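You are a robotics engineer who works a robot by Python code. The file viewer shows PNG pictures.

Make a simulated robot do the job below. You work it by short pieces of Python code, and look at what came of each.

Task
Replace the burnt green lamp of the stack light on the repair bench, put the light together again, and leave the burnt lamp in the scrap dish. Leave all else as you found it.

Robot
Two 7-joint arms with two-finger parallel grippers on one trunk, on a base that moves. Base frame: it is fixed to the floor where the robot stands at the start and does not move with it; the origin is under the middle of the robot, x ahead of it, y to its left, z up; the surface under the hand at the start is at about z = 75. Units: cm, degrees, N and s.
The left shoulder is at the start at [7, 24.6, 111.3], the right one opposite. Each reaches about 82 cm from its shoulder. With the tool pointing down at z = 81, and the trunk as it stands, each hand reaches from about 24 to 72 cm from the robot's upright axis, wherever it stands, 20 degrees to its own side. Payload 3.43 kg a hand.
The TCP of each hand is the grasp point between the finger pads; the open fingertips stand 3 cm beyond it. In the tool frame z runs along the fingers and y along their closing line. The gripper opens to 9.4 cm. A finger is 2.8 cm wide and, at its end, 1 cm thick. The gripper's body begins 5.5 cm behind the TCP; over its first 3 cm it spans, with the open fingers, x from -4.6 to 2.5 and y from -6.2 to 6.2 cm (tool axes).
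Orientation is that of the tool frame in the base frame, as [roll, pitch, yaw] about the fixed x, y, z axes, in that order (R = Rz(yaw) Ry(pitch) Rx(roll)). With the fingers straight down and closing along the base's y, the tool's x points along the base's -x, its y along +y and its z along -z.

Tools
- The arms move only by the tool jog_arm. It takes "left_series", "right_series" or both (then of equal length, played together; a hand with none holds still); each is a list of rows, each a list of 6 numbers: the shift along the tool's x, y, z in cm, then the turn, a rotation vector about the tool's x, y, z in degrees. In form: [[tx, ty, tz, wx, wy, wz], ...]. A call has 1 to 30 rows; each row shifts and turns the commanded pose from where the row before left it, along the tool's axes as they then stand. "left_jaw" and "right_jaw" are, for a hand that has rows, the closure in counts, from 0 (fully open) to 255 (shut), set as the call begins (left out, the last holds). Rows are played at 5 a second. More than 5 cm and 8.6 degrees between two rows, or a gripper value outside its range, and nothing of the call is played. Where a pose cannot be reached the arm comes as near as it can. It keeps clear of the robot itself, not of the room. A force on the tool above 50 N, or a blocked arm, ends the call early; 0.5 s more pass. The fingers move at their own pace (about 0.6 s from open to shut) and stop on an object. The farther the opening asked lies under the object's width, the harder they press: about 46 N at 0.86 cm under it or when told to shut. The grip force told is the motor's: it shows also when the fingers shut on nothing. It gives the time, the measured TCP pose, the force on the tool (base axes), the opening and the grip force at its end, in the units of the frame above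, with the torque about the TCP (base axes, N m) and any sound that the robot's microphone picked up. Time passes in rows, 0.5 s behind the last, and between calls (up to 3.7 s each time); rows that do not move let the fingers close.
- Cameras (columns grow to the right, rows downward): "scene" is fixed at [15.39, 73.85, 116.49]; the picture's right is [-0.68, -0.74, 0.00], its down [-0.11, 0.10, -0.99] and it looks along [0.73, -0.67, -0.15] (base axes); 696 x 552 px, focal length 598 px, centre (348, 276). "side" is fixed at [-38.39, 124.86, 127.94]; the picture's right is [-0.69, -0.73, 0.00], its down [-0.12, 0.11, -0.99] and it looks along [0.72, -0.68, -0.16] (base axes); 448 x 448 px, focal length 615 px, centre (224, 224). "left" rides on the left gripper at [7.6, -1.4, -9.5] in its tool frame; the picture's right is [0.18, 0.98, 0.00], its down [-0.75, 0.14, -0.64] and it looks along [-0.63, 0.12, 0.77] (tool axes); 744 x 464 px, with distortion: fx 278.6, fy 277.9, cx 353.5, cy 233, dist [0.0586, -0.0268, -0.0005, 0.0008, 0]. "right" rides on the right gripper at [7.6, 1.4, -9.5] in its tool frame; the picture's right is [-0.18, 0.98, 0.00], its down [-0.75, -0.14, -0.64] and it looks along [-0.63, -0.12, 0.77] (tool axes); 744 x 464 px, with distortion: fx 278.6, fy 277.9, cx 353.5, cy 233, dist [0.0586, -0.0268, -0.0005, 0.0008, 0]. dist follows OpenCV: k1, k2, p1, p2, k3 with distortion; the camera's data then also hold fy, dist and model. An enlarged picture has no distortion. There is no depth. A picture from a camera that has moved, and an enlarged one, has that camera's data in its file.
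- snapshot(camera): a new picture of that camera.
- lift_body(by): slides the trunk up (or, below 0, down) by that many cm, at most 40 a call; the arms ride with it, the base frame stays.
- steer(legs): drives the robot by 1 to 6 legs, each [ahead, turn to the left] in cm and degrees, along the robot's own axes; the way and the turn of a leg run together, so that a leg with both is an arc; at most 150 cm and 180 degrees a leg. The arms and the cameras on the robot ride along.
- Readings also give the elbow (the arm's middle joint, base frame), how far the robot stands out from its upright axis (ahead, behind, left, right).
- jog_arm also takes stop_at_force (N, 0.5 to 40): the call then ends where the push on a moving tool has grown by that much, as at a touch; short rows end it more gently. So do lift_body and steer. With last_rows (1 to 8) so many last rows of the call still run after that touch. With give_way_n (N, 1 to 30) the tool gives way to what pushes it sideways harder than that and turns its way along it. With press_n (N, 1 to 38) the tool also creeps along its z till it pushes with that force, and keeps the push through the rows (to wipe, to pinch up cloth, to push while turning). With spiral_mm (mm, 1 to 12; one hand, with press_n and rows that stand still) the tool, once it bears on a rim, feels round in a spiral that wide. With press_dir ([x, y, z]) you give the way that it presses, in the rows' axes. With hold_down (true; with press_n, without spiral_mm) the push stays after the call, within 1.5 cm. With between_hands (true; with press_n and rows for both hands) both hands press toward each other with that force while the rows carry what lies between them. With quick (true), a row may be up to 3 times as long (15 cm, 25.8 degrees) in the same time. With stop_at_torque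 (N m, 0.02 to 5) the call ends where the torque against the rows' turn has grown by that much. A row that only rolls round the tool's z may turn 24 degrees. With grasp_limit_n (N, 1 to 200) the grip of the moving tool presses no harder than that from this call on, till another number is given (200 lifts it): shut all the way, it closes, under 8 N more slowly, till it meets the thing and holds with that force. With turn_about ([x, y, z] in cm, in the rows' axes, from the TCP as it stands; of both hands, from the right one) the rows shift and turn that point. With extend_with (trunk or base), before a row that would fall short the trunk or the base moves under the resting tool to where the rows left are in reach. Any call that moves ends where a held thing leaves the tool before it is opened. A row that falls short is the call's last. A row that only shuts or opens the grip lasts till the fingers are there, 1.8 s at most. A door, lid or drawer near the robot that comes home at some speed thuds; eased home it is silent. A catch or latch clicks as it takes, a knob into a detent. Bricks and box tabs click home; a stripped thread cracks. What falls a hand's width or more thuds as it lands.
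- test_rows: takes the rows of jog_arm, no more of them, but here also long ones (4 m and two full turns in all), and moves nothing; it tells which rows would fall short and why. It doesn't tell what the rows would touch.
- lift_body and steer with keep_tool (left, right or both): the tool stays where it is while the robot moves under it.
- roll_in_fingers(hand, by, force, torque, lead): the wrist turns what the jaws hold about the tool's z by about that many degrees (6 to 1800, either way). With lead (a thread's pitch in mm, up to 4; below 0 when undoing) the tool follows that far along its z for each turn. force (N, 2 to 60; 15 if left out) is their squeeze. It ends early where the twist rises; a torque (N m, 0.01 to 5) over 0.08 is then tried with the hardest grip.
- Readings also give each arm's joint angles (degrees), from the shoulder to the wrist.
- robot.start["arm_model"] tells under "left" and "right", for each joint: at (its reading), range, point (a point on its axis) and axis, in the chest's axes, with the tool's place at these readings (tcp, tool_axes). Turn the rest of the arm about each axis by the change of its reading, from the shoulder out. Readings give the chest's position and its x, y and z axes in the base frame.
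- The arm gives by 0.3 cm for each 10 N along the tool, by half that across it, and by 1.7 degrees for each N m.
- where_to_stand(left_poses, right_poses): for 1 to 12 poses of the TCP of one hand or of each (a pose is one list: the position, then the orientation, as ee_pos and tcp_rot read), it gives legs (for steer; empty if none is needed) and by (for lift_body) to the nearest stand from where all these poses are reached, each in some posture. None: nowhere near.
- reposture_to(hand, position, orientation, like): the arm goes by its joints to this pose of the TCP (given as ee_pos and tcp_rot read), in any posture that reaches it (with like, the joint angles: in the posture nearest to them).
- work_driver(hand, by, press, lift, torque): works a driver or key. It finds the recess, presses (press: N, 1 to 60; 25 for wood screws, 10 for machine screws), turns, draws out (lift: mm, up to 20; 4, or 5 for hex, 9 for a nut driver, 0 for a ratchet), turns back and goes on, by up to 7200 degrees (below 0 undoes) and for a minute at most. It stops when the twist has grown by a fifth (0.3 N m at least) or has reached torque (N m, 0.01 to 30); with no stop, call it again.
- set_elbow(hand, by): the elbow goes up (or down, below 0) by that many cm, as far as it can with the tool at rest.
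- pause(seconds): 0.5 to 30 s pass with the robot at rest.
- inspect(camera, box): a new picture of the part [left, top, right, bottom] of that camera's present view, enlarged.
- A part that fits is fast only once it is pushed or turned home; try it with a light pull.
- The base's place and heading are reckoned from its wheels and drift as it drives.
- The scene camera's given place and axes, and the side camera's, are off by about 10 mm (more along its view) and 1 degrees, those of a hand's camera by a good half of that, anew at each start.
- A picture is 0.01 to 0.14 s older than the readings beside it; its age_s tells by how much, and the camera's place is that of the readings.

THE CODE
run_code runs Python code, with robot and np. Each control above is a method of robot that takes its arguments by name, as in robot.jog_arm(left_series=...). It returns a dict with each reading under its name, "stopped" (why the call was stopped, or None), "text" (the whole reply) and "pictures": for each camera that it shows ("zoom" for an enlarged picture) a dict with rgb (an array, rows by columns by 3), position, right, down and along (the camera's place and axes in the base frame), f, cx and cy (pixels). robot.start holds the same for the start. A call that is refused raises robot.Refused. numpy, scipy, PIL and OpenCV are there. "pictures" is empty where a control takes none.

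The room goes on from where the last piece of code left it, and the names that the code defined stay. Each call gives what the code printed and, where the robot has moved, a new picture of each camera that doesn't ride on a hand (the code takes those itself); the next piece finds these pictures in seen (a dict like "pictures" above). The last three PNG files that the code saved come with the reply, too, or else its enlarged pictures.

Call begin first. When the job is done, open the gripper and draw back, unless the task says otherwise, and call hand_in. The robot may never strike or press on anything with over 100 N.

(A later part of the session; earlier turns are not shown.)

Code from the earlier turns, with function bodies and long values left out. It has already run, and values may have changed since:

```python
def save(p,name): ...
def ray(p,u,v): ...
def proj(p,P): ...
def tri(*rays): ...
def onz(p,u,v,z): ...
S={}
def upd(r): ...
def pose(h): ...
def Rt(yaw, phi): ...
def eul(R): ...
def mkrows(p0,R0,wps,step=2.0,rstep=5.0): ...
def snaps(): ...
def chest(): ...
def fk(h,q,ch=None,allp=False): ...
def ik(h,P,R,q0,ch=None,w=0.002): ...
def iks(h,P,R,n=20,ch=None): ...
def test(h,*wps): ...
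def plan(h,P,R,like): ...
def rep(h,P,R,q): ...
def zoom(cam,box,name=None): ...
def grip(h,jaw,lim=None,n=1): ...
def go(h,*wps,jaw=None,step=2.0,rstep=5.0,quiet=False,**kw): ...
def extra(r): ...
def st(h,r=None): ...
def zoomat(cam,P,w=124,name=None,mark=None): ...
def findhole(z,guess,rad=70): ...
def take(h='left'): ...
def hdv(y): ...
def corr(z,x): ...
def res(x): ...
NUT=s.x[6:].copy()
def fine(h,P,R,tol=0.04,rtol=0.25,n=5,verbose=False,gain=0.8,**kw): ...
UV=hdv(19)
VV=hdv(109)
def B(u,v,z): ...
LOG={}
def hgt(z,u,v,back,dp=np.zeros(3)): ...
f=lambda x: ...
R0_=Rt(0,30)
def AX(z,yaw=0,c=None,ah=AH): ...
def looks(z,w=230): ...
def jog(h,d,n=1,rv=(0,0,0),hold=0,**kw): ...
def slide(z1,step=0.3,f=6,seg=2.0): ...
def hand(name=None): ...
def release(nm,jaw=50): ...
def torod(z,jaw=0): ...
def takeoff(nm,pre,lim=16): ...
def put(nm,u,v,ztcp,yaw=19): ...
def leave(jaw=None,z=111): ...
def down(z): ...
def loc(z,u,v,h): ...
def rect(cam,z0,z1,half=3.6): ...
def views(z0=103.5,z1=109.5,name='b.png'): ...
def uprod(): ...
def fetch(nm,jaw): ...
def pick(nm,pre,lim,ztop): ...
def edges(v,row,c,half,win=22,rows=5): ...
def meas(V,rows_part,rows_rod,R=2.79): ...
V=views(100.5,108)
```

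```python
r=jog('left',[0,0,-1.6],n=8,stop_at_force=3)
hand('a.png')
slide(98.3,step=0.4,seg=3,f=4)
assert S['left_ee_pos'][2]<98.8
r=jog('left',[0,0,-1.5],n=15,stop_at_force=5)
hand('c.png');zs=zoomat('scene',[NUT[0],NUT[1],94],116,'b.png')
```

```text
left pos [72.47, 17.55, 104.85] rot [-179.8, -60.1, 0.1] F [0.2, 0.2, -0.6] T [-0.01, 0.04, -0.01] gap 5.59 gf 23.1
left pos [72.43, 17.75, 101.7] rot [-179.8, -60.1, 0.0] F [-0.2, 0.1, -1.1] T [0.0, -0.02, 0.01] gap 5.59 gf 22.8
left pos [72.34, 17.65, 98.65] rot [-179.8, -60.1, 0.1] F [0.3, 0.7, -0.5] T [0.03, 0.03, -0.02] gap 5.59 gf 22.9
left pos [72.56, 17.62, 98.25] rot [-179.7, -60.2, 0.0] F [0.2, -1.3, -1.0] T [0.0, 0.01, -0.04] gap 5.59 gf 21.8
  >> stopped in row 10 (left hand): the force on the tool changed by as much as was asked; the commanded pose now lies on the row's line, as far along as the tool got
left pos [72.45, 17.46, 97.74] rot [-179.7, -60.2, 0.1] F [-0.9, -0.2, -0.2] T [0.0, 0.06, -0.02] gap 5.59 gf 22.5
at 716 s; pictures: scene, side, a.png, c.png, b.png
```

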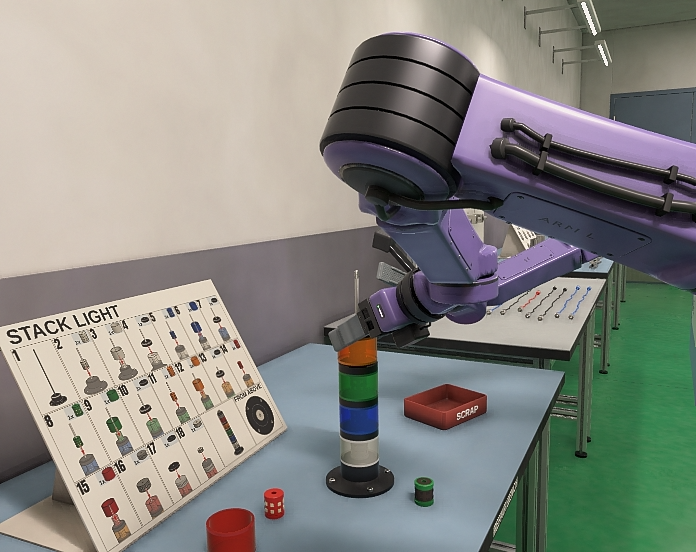

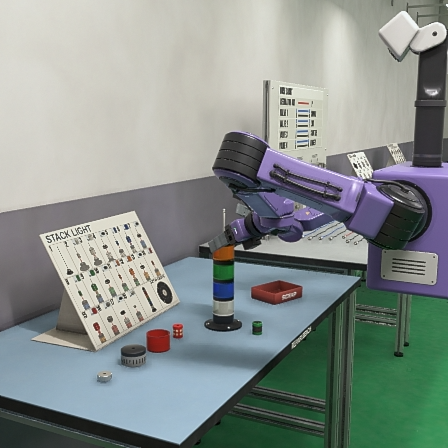

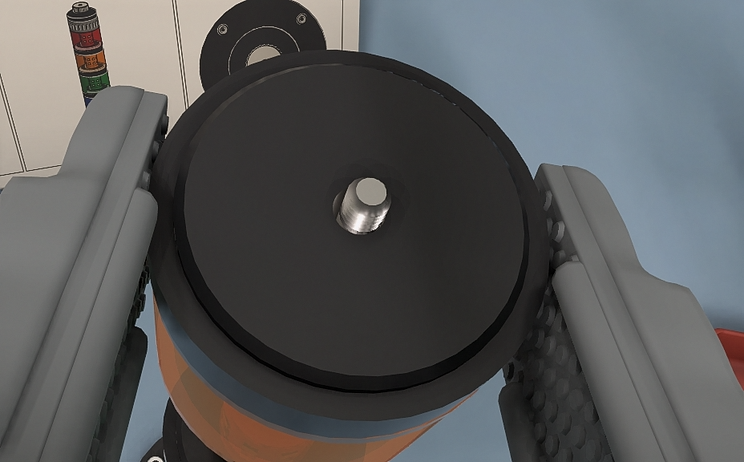

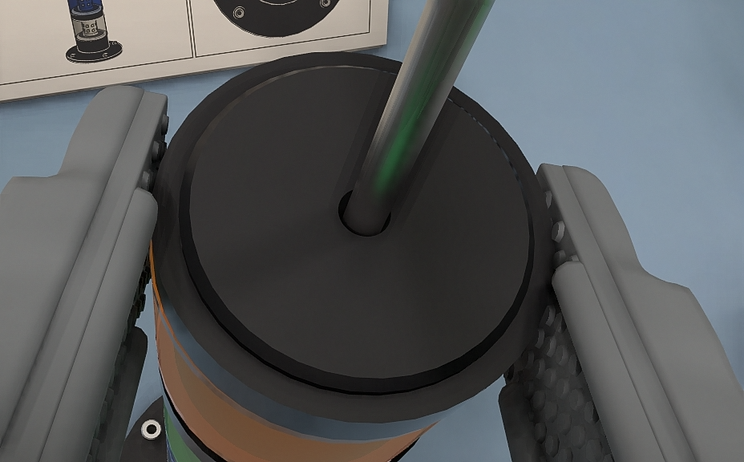

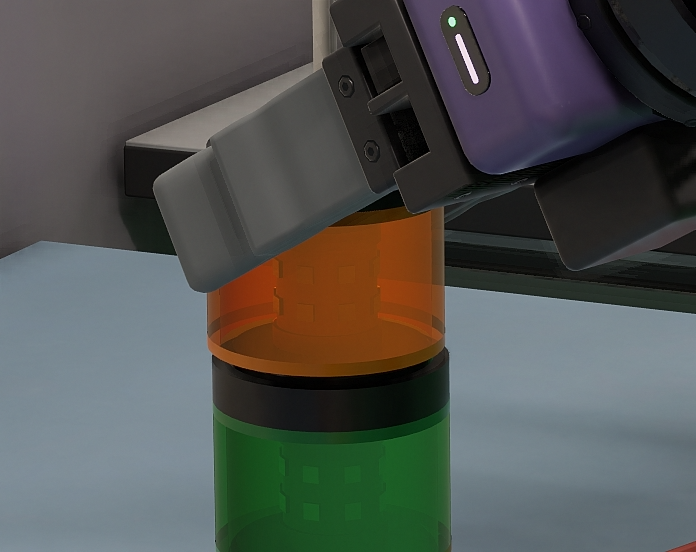

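```python
V=views(90,97)
for v in V:
    print([np.round(edges(v,row,199 if v is V[0] else 195,2.79,win=20,rows=3),1) for row in (170,200,230,260,290,320)])
```

```text
[array([ 35.6, 372.2]), array([ 36. , 372.5]), array([ 36.2, 373.1]), array([ 32.1, 370.5]), array([ 30.7, 360.2]), array([ 30.9, 368.9])]
[array([ 41.9, 353.2]), array([ 39.6, 353.9]), array([ 20.3, 354.3]), array([ 20.5, 355.1]), array([ 23.2, 359.5]), array([ 27.4, 360.9])]
at 716 s; pictures: b.png
```

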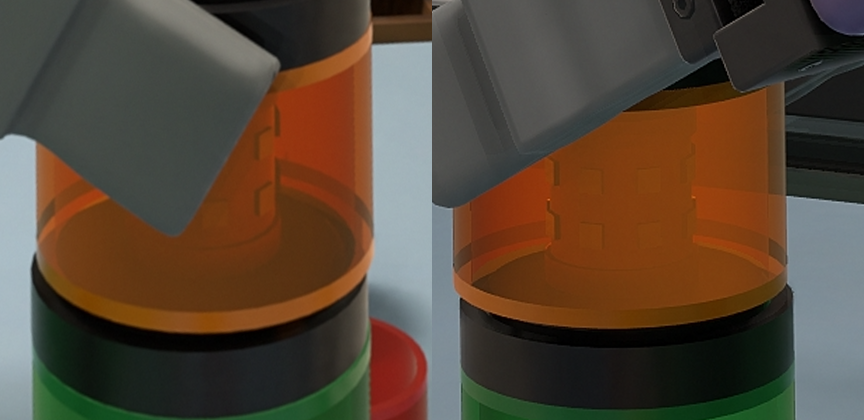

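```python
jog('left',[-0.1,-0.07,0.03],hold=1)
r=jog('left',[0,0,-0.9],n=12,stop_at_force=5)
V=views(90,97);hand('c.png')
```

```text
left pos [72.44, 17.49, 97.66] rot [-179.6, -60.2, 0.0] F [0.4, 0.9, -0.7] T [0.03, 0.0, -0.03] gap 5.59 gf 22.2
  >> stopped in row 8 (left hand): the force on the tool changed by as much as was asked; the commanded pose now lies on the row's line, as far along as the tool got
left pos [72.28, 17.51, 97.4] rot [-179.7, -60.2, 0.0] F [0.4, 0.6, 1.3] T [0.0, 0.03, -0.03] gap 5.59 gf 22.1
at 719 s; pictures: scene, side, b.png, c.png
```

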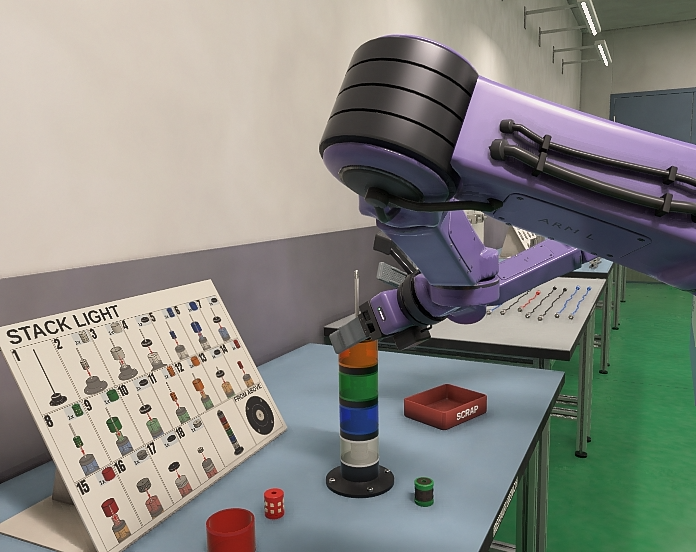

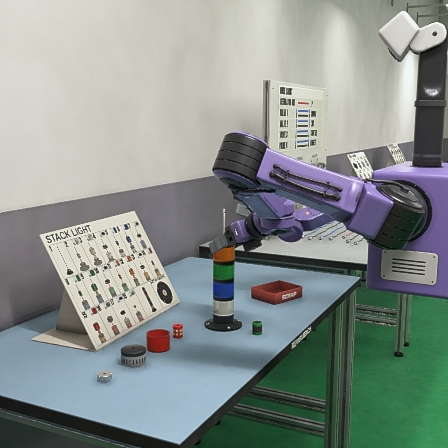

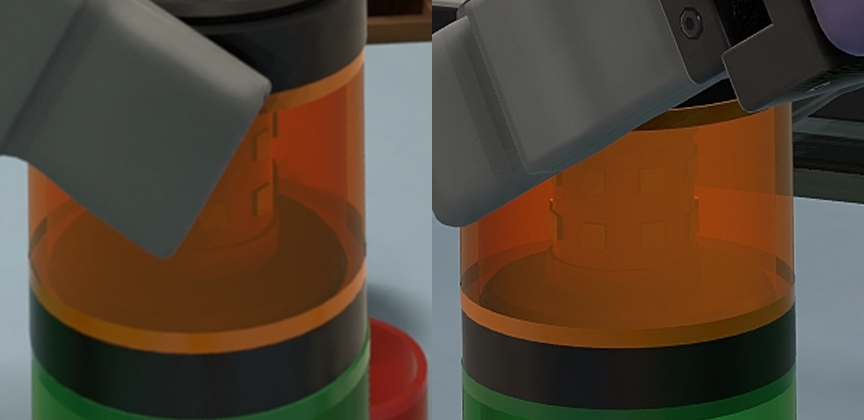

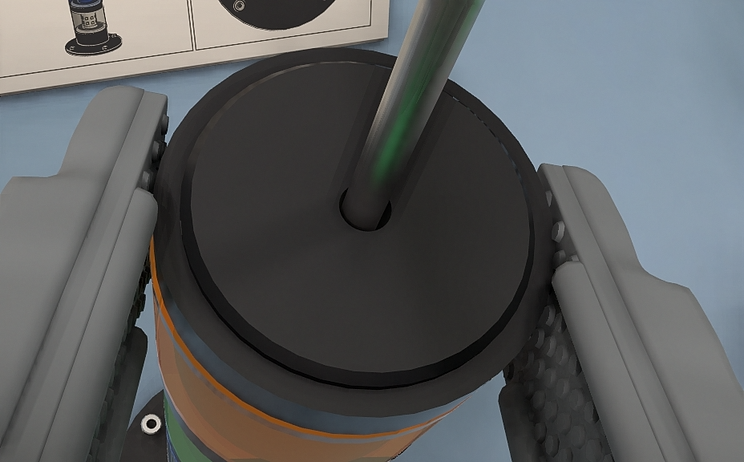

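```python
grip('left',30,n=2)
uprod()
zs=zoomat('scene',[NUT[0],NUT[1],95],116,'c.png')
z=fetch('rlamp',110)
```

```text
left pos [72.29, 17.5, 97.38] rot [-179.7, -60.2, 0.0] F [1.3, 0.3, -1.4] T [0.0, -0.01, -0.01] gap 8.31 gf 0.1
left pos [72.52, 17.37, 110.87] rot [-179.7, -60.2, 0.0] F [-0.3, 0.3, 0.5] T [0.01, -0.02, -0.01] gap 8.31 gf 0.0
left pos [73.88, 31.42, 83.86] rot [179.5, -59.9, 19.3] F [0.5, -0.4, -0.2] T [-0.03, -0.02, -0.04] gap 5.33 gf 0.0
left pos [74.12, 31.41, 83.54] rot [-179.2, -60.1, 18.5] F [0.2, -0.7, 0.0] T [0.01, 0.0, 0.0] gap 5.33 gf 0.1
left pos [74.15, 31.02, 78.03] rot [179.6, -59.9, 19.3] F [-0.2, -0.8, -0.3] T [-0.02, 0.02, -0.03] gap 5.33 gf 0.1
[74.11 31.25 77.95]
at 734 s; pictures: scene, side, c.png, a.png, b.png
```

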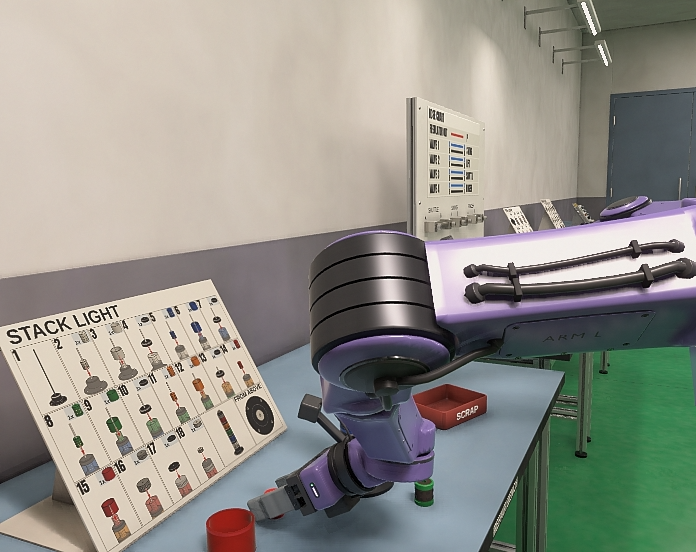

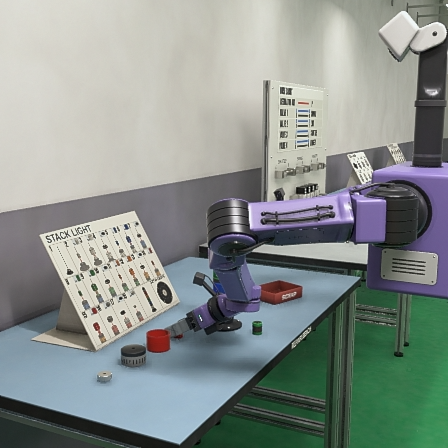

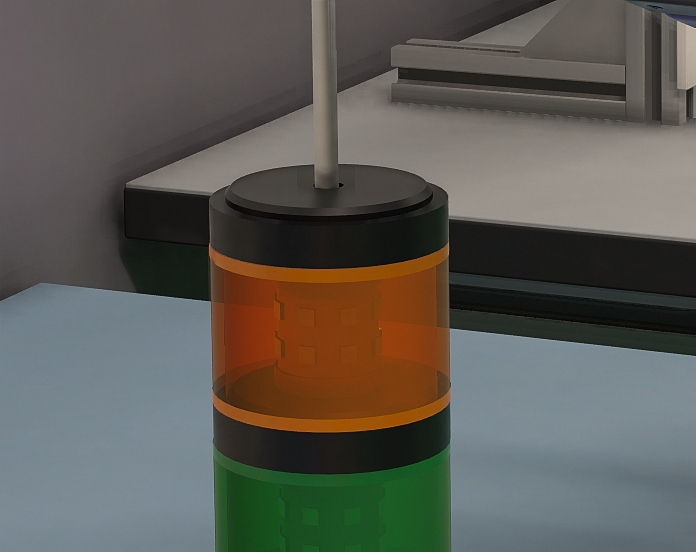

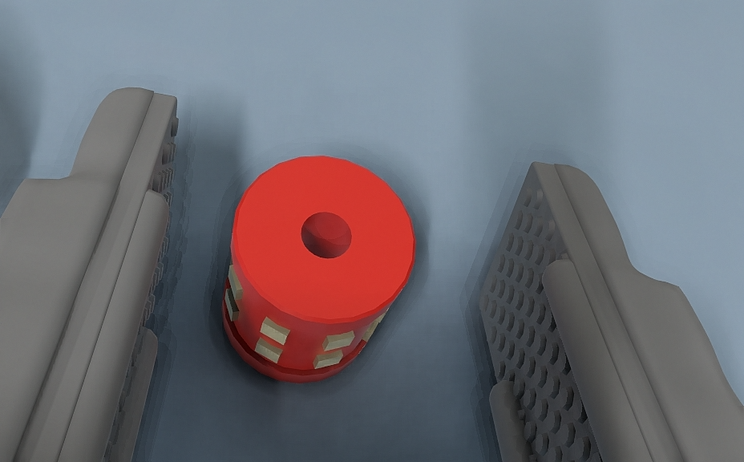

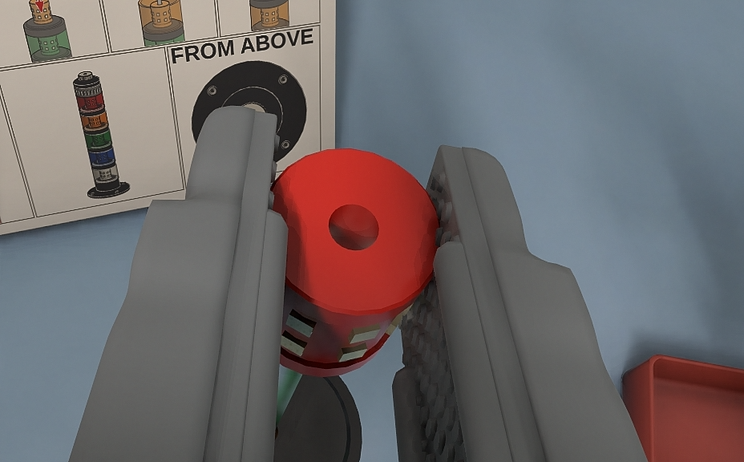

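```python
jog('left',0.33*VV+[0,0,0.03],n=2,hold=1)
pick('rlamp',170,20,112)
leave(z=112)
z=hand('c.png')
# lower only if the lamp has not slipped in the fingers
m=lambda z:(z['rgb'][...,0].astype(int)>1.8*z['rgb'][...,1])[140:330,280:440]
print('mask change',(m(z)!=m(LOG['rlamp_regrip'])).mean())
V=views(103.5,111)
```

```text
left pos [74.13, 31.38, 78.11] rot [179.6, -59.8, 19.1] F [0.4, -0.2, 0.8] T [0.01, 0.01, 0.01] gap 5.33 gf 0.0
left pos [74.12, 31.49, 78.02] rot [179.6, -59.8, 19.1] F [-0.2, -0.9, 0.5] T [0.01, 0.01, -0.02] gap 3.31 gf 0.0
left pos [74.15, 31.47, 77.98] rot [179.7, -59.8, 19.2] F [0.3, -0.4, 0.6] T [-0.01, -0.06, 0.0] gap 2.32 gf 18.0
left pos [74.08, 31.31, 80.14] rot [179.6, -59.9, 19.2] F [0.2, -0.2, 0.9] T [0.02, 0.03, 0.01] gap 2.32 gf 18.2
left pos [72.57, 17.5, 111.97] rot [-179.7, -60.0, 0.1] F [-0.2, -0.4, -0.2] T [-0.02, 0.02, -0.01] gap 2.32 gf 18.3
mask change 0.0042763157894736845
at 745 s; pictures: scene, side, a.png, c.png, b.png
```

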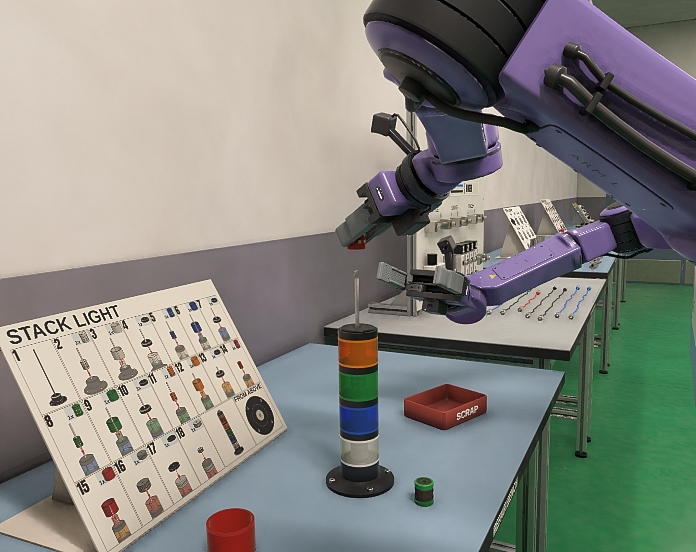

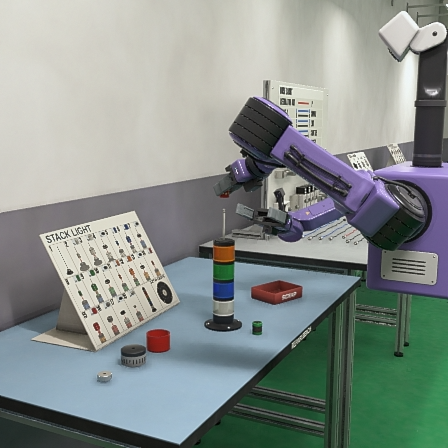

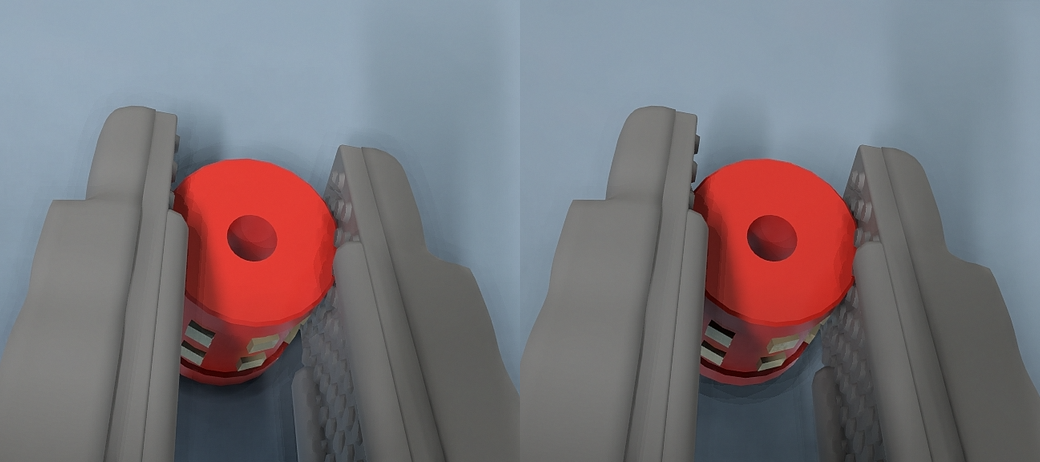

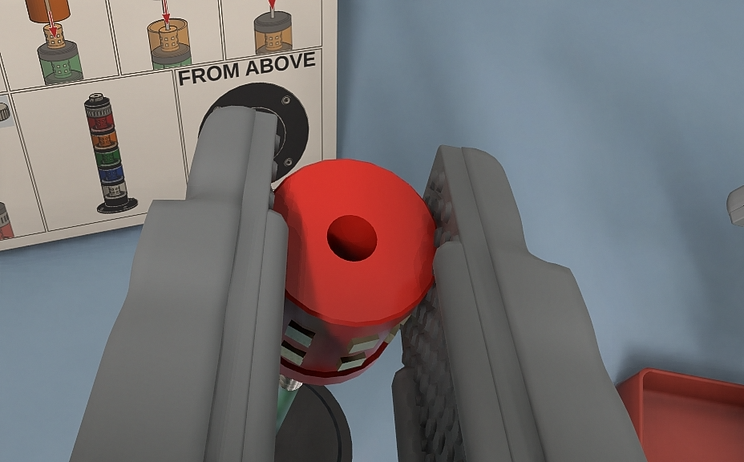

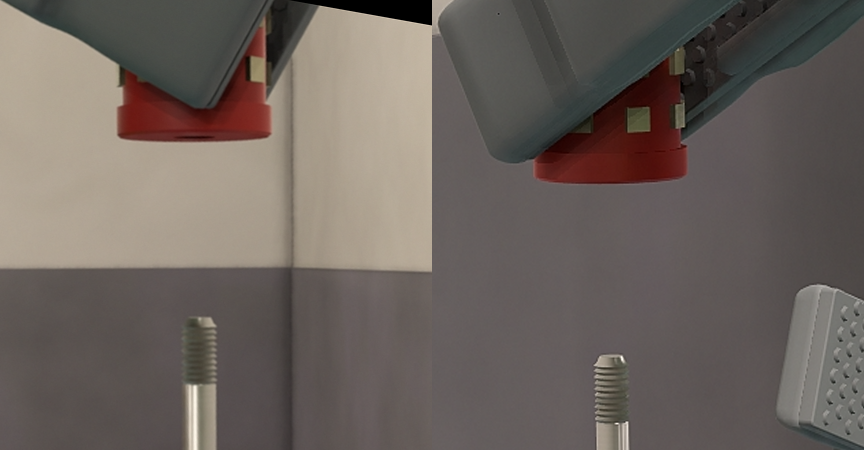

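```python
jog('left',[0.03,0,-2.5],n=10,hold=1,stop_at_force=3)
V=views(103,108.5);meas(V,(125,168),(210,250),1.28)
```

```text
left pos [72.57, 17.6, 109.47] rot [-179.7, -60.0, 0.0] F [-0.5, 0.2, -0.2] T [0.05, -0.02, 0.03] gap 2.32 gf 17.8
  rod [181.4 215.3] part [122.5 275.8] w 2.56
  rod [163.  196.7] part [100.8 252.8] w 2.53
  offset xy [0.02 0.01]
at 747 s; pictures: scene, side, b.png
```

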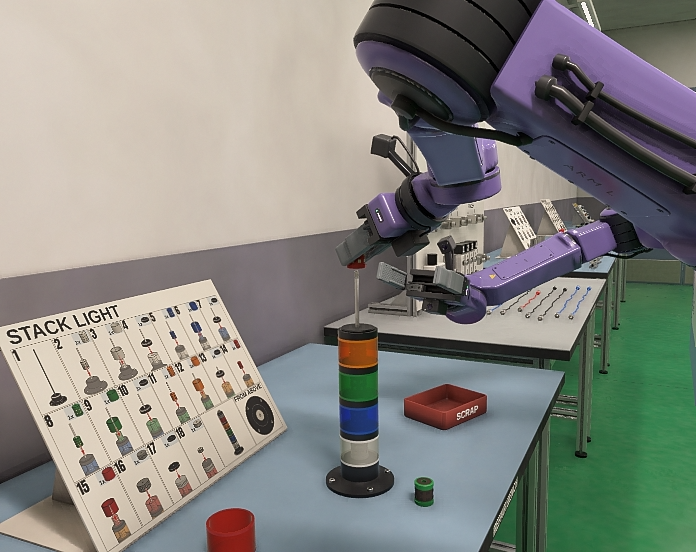

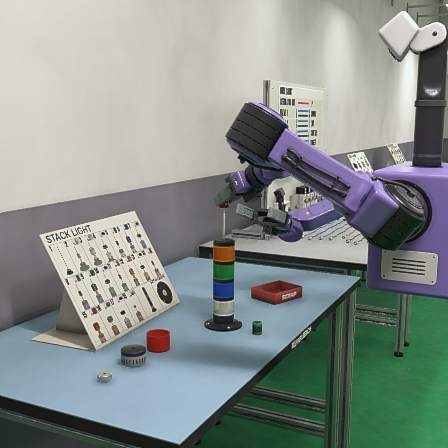

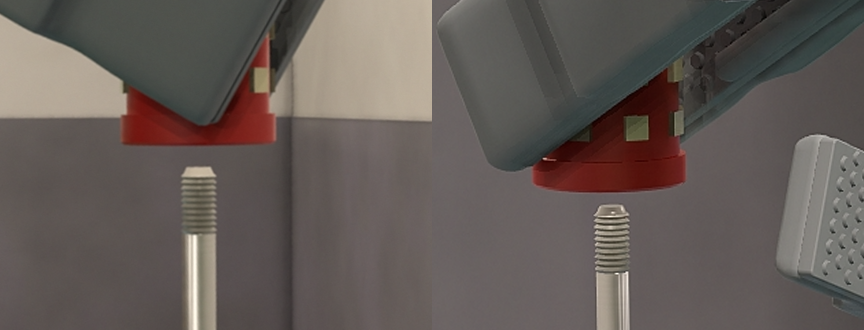

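```python
r=jog('left',[0,0,-1.5],n=15,stop_at_force=3)
assert not r['stopped']
slide(102.0,step=0.4,seg=3,f=5)
assert S['left_ee_pos'][2]<102.5
r=jog('left',[0,0,-1.7],n=15,stop_at_force=4)
assert r['stopped'] and abs(S['left_ee_pos'][2]-100.95)<0.35
grip('left',110,n=2)
uprod()
zs=zoomat('scene',[NUT[0],NUT[1],99],116,'c.png')
z=fetch('red',30)
```

```text
left pos [72.6, 17.58, 107.87] rot [-179.7, -60.0, 0.1] F [1.0, 0.0, 1.0] T [-0.01, 0.0, 0.02] gap 2.32 gf 17.8
left pos [72.65, 17.58, 104.56] rot [-179.7, -60.0, 0.0] F [0.2, 0.3, -1.2] T [0.01, 0.03, -0.01] gap 2.32 gf 18.0
left pos [72.56, 17.61, 102.25] rot [-179.8, -60.0, 0.1] F [0.3, -1.0, 0.3] T [0.01, 0.0, 0.01] gap 2.32 gf 18.0
left pos [72.42, 17.56, 101.99] rot [-179.7, -59.9, 0.0] F [-0.3, 0.4, 0.1] T [-0.02, -0.01, 0.01] gap 2.32 gf 18.0
  >> stopped in row 12 (left hand): the force on the tool changed by as much as was asked; the commanded pose now lies on the row's line, as far along as the tool got
left pos [72.61, 17.5, 101.08] rot [-179.7, -60.0, 0.0] F [-0.4, 0.4, 0.5] T [0.04, -0.01, 0.0] gap 2.32 gf 18.0
left pos [72.62, 17.6, 100.93] rot [-179.8, -59.9, 0.0] F [0.2, -0.4, 0.4] T [0.01, -0.03, 0.03] gap 5.35 gf 0.1
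left pos [72.47, 17.49, 111.11] rot [-179.6, -60.1, 0.0] F [0.1, 0.6, -0.4] T [0.04, 0.02, 0.02] gap 5.35 gf 0.0
left pos [71.04, 39.66, 84.41] rot [179.8, -59.9, 19.0] F [-0.3, -0.6, 0.4] T [0.0, 0.0, -0.01] gap 8.24 gf 0.1
left pos [71.18, 39.77, 84.39] rot [179.8, -59.9, 19.0] F [0.1, 0.1, 0.2] T [0.03, -0.04, 0.03] gap 8.24 gf 0.0
left pos [71.53, 39.83, 78.63] rot [179.7, -59.9, 19.5] F [-0.6, 0.0, 0.3] T [0.01, 0.0, -0.01] gap 8.24 gf 0.0
[71.19 39.79 78.64]
at 771 s; pictures: scene, side, c.png, a.png, b.png
```

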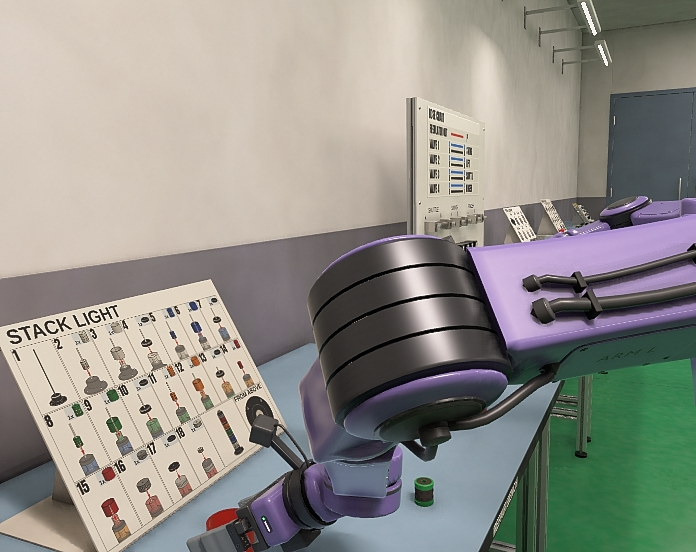

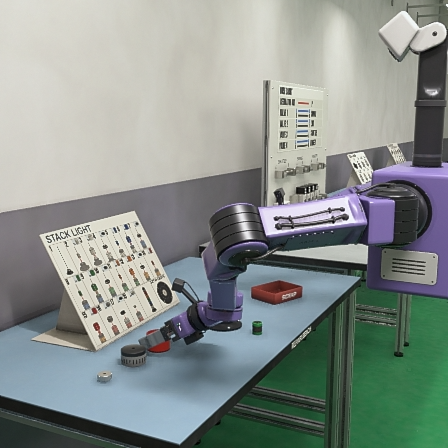

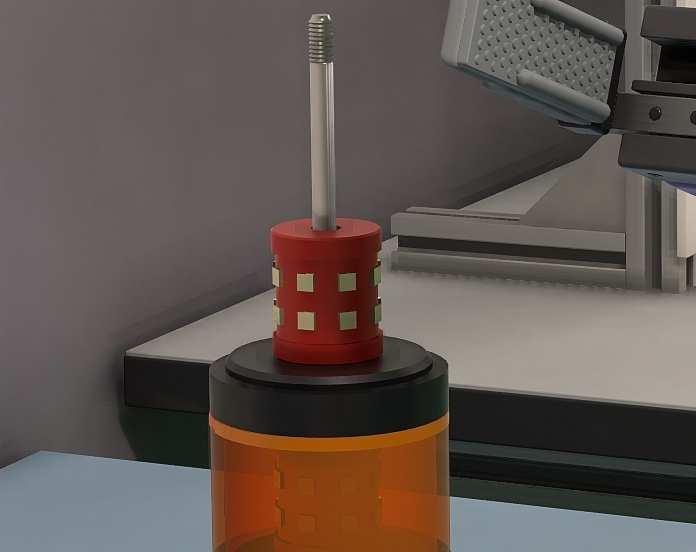

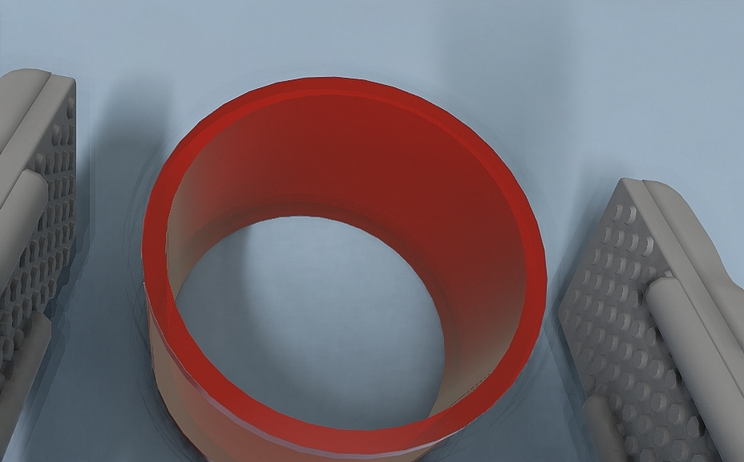

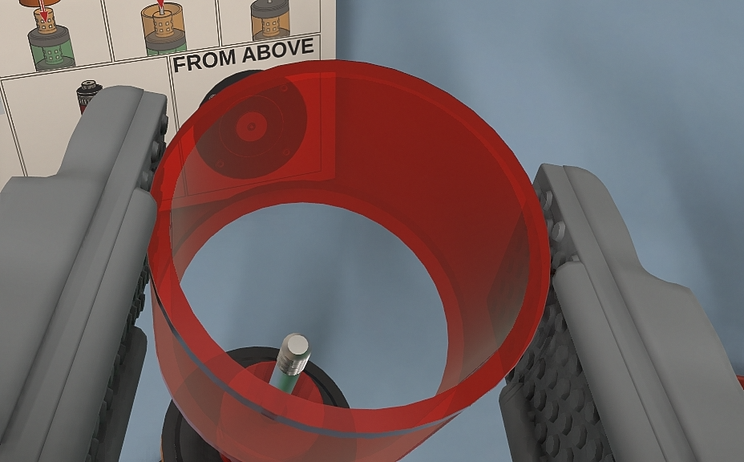

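```python
jog('left',-0.2*UV,hold=1)
pick('red',90,22,112)
leave(z=112.5)
hand('c.png')
fine('left',AX(111.5),R0_,n=2,tol=0.15,gain=0.6)
r=go('left',(AX(106),R0_),step=0.6,stop_at_force=4)
assert not r['stopped']
slide(102.0,step=0.4,seg=3,f=4)
V=views(95,102)
for v in V:
    print([np.round(edges(v,row,199 if v is V[0] else 190,2.79,win=25,rows=3),1) for row in (170,200,230,260,290,320,350)])
```

```text
left pos [71.1, 39.69, 78.54] rot [-179.8, -60.1, 19.1] F [-0.6, 0.3, 0.3] T [-0.02, -0.01, 0.0] gap 8.24 gf 0.1
left pos [71.13, 39.7, 78.57] rot [-179.8, -60.1, 19.0] F [-0.2, 0.1, -0.6] T [0.0, 0.0, 0.0] gap 6.25 gf 0.0
left pos [71.14, 39.69, 78.55] rot [-179.8, -60.1, 19.0] F [0.7, 0.2, 0.8] T [0.05, -0.03, 0.0] gap 5.59 gf 22.1
left pos [71.2, 39.66, 80.57] rot [-179.7, -60.1, 19.0] F [-0.5, 0.3, -0.4] T [0.0, 0.03, -0.01] gap 5.59 gf 22.0
left pos [72.54, 17.83, 112.52] rot [179.8, -59.8, 0.2] F [-0.1, -0.2, -0.6] T [0.01, 0.01, 0.0] gap 5.59 gf 22.2
left pos [72.44, 17.68, 111.55] rot [179.9, -60.4, 0.2] F [-0.1, 0.0, -0.4] T [0.0, 0.01, -0.01] gap 5.59 gf 21.8
left pos [72.54, 17.48, 105.98] rot [-179.6, -60.0, -0.3] F [-0.5, 0.8, 0.1] T [-0.01, -0.04, -0.02] gap 5.59 gf 22.8
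left pos [72.56, 17.49, 103.05] rot [-179.6, -60.1, -0.7] F [0.4, 0.0, 0.6] T [0.01, -0.03, 0.02] gap 5.59 gf 22.5
left pos [72.58, 17.32, 102.02] rot [-179.5, -60.0, -0.7] F [-0.8, -0.4, 0.1] T [-0.01, 0.01, 0.0] gap 5.59 gf 22.6
[array([ 30.4, 368.1]), array([ 30.4, 368.4]), array([ 29.1, 369.6]), array([ 41.6, 355.1]), array([ 53.4, 366.9]), array([ 27.7, 366.8]), array([ 26.1, 363.2])]
[array([ 43.5, 353.4]), array([ 44.7, 355. ]), array([ 43.3, 355.4]), array([ 22.5, 355.7]), array([ 46.4, 340.6]), array([ 23.8, 357.3]), array([ 24.1, 358.8])]
at 789 s; pictures: scene, side, a.png, c.png, b.png
```

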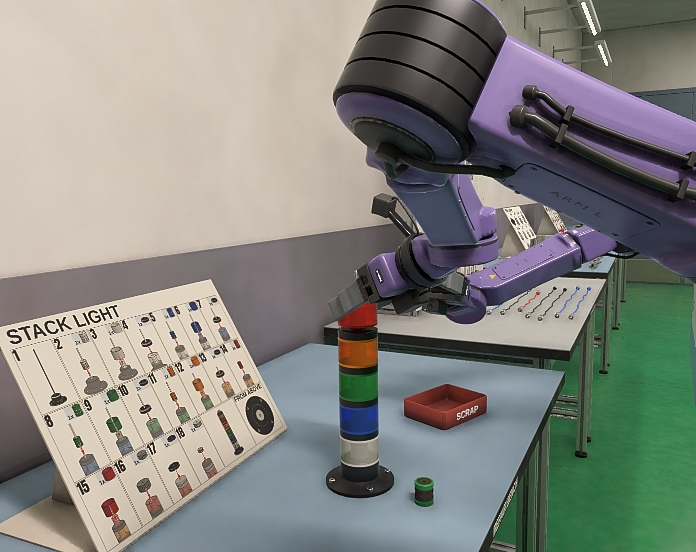

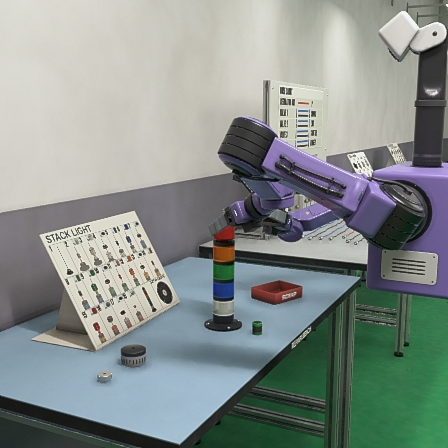

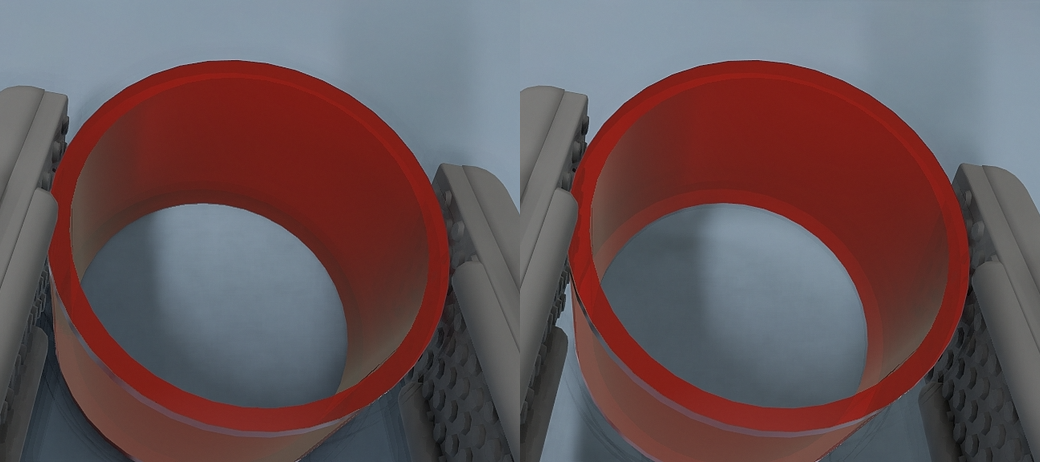

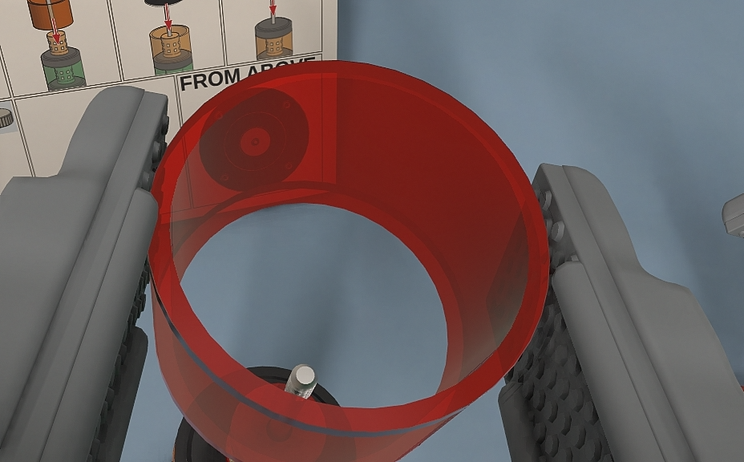

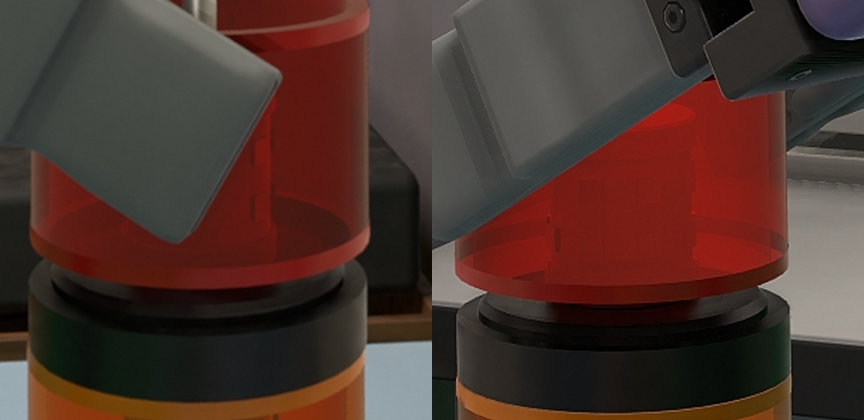

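```python
r=jog('left',[-0.03,0,-1.4],n=14,stop_at_force=5)
V=views(95,102)
```

```text
>> stopped in row 9 (left hand): the force on the tool changed by as much as was asked; the commanded pose now lies on the row's line, as far along as the tool got
left pos [72.61, 17.43, 101.63] rot [-179.6, -60.0, -0.6] F [-0.6, -0.2, 1.2] T [0.07, 0.0, 0.03] gap 5.59 gf 21.8
at 791 s; pictures: scene, side, b.png
```

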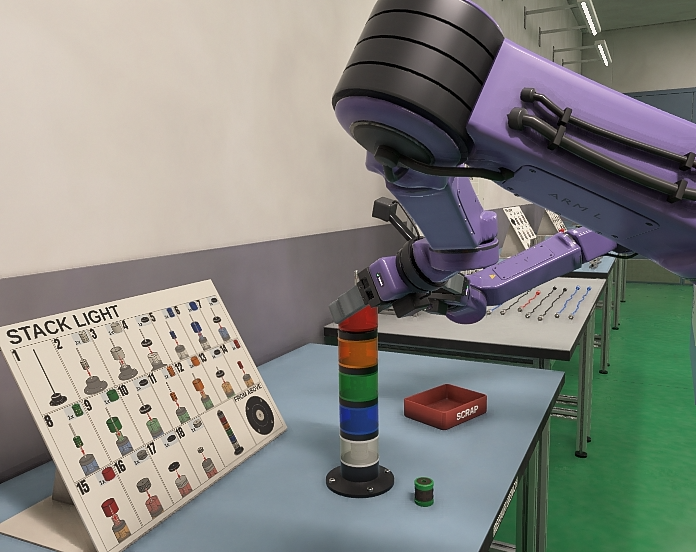

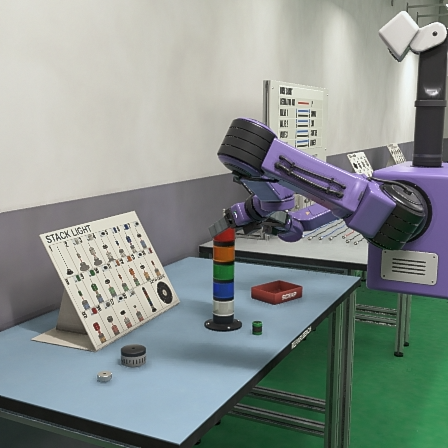

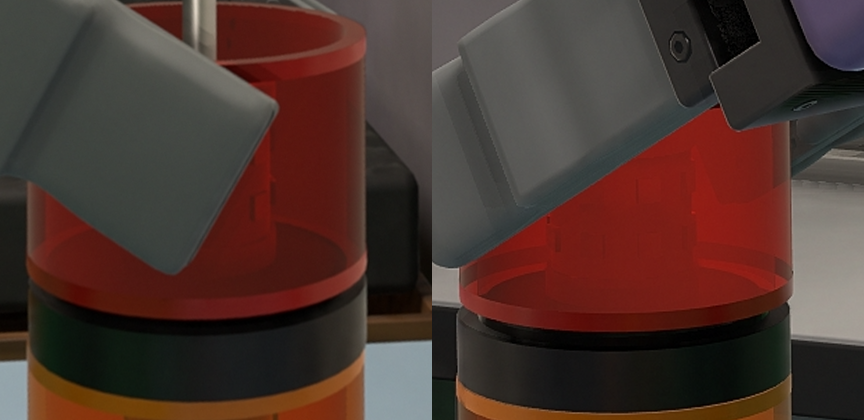

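```python
jog('left',[0.0,0.11,0.03],hold=1)
r=jog('left',[0,0,-0.9],n=12,stop_at_force=5)
V=views(95,102)
```

```text
left pos [72.63, 17.49, 101.49] rot [-179.7, -60.1, -0.5] F [0.1, 0.5, -0.5] T [0.0, 0.02, 0.0] gap 5.59 gf 22.3
  >> stopped in row 7 (left hand): the force on the tool changed by as much as was asked; the commanded pose now lies on the row's line, as far along as the tool got
left pos [72.66, 17.43, 101.17] rot [-179.8, -60.1, -0.4] F [0.9, 0.5, 0.6] T [-0.01, -0.04, -0.02] gap 5.59 gf 22.5
at 794 s; pictures: scene, side, b.png
```

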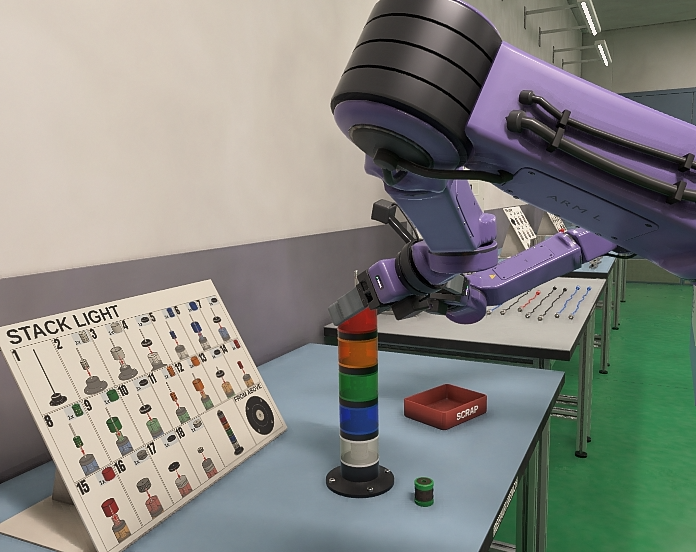

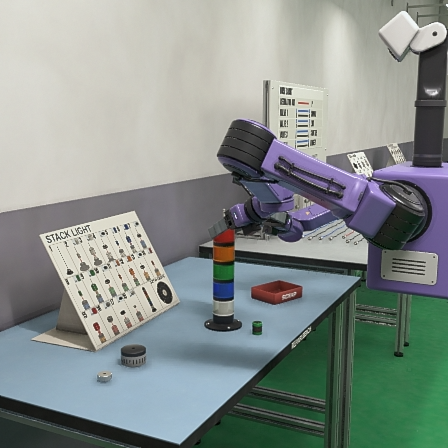

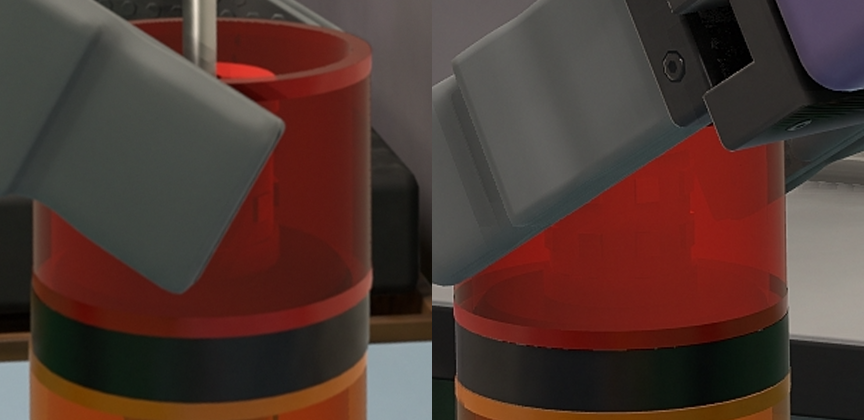

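```python
grip('left',30,n=2)
uprod()
zs=zoomat('scene',[NUT[0],NUT[1],99],116,'c.png')
LOG['cap_hand']=LOG['cap_put'][2]
z=fetch('cap',30)
```

```text
left pos [72.67, 17.43, 101.15] rot [-179.8, -60.1, -0.4] F [0.2, 0.4, -0.9] T [-0.02, 0.02, -0.05] gap 8.3 gf 0.2
left pos [72.38, 17.73, 111.15] rot [-179.7, -60.1, -0.5] F [-0.5, -0.2, 0.3] T [0.02, 0.02, 0.02] gap 8.3 gf 0.0
left pos [67.96, 49.22, 84.18] rot [179.7, -59.8, 19.3] F [0.6, 0.0, -0.4] T [0.0, 0.01, -0.02] gap 8.3 gf 0.1
left pos [67.79, 49.03, 83.85] rot [-179.9, -60.2, 19.3] F [1.2, 0.3, 0.6] T [-0.05, -0.02, -0.02] gap 8.3 gf 0.1
left pos [67.68, 49.16, 78.33] rot [-179.1, -60.0, 18.1] F [0.2, -0.3, -0.2] T [0.03, -0.02, -0.02] gap 8.3 gf 0.1
[67.81 49.12 78.31]
at 808 s; pictures: scene, side, c.png, a.png, b.png
```

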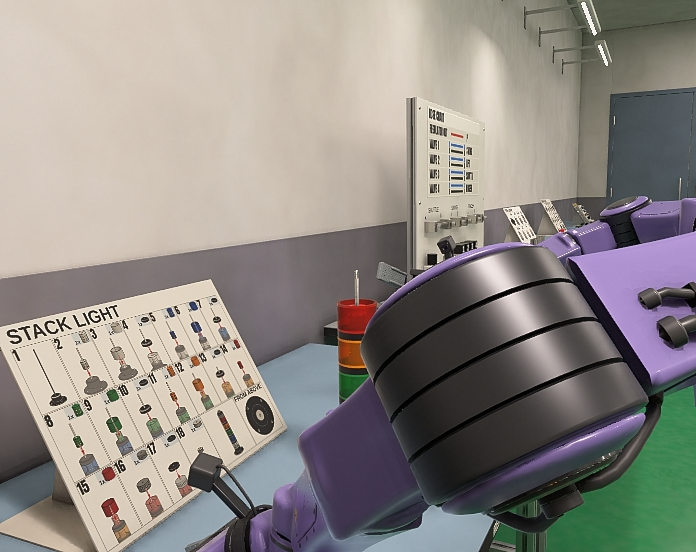

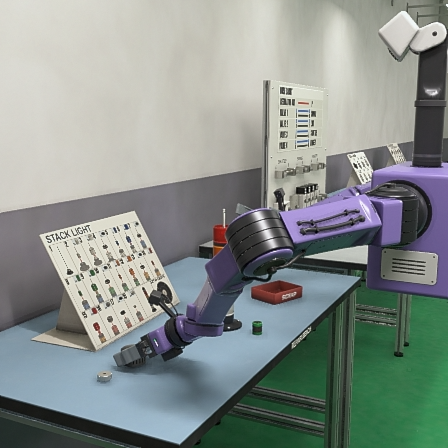

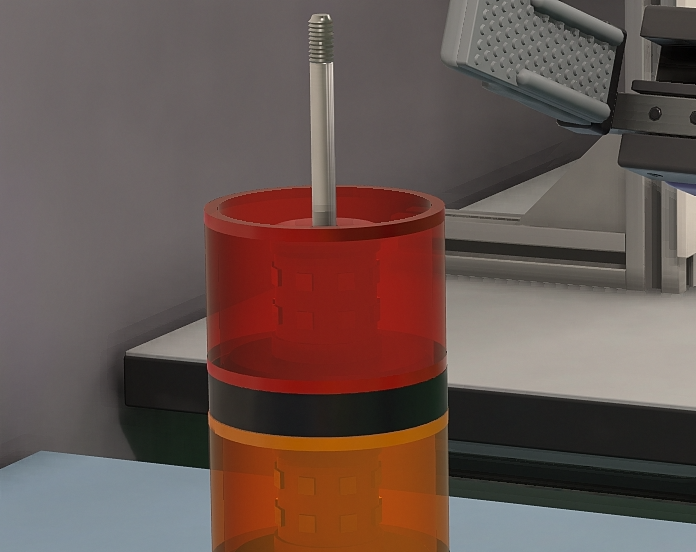

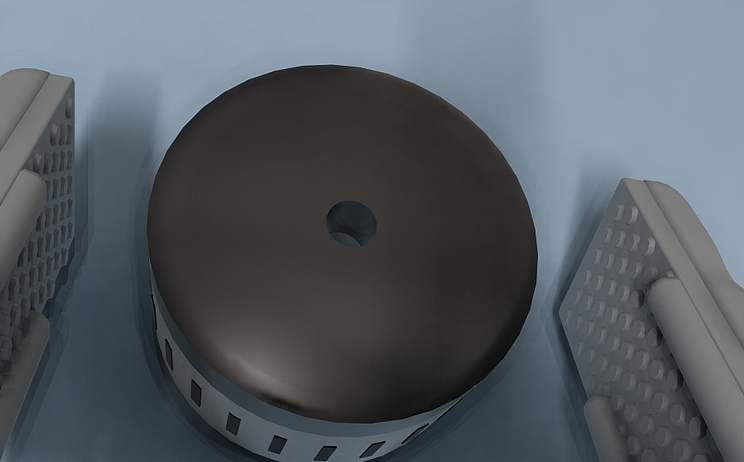

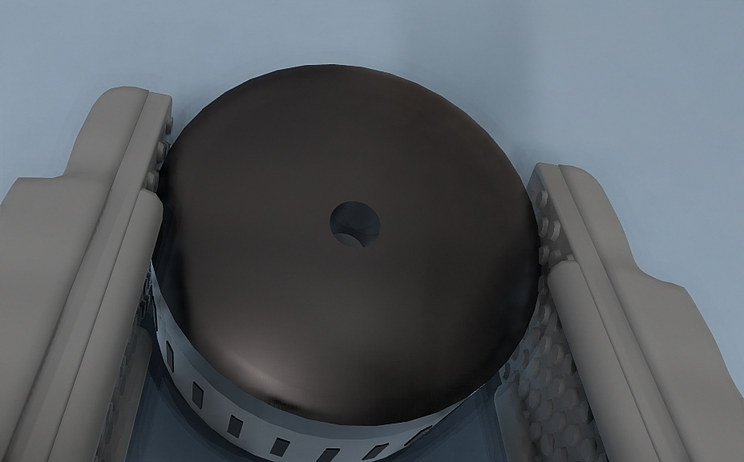

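```python
pick('cap',90,22,112)
leave(z=112.5)
hand('c.png');V=views(103.5,111)
```

```text
left pos [67.73, 49.17, 78.34] rot [-179.2, -59.8, 18.2] F [-0.8, -0.6, 0.1] T [0.0, 0.02, 0.02] gap 6.29 gf 0.0
left pos [67.7, 49.11, 78.34] rot [-179.2, -59.8, 18.2] F [-0.3, 0.9, -0.4] T [-0.03, -0.02, -0.02] gap 5.44 gf 22.2
left pos [67.52, 49.15, 80.38] rot [-179.2, -59.8, 18.2] F [0.1, 0.0, 0.0] T [-0.02, 0.01, 0.02] gap 5.44 gf 21.9
left pos [72.75, 17.7, 112.62] rot [179.1, -60.2, 0.7] F [-0.2, 0.1, -0.4] T [-0.03, 0.02, -0.01] gap 5.44 gf 23.1
at 818 s; pictures: scene, side, a.png, c.png, b.png
```

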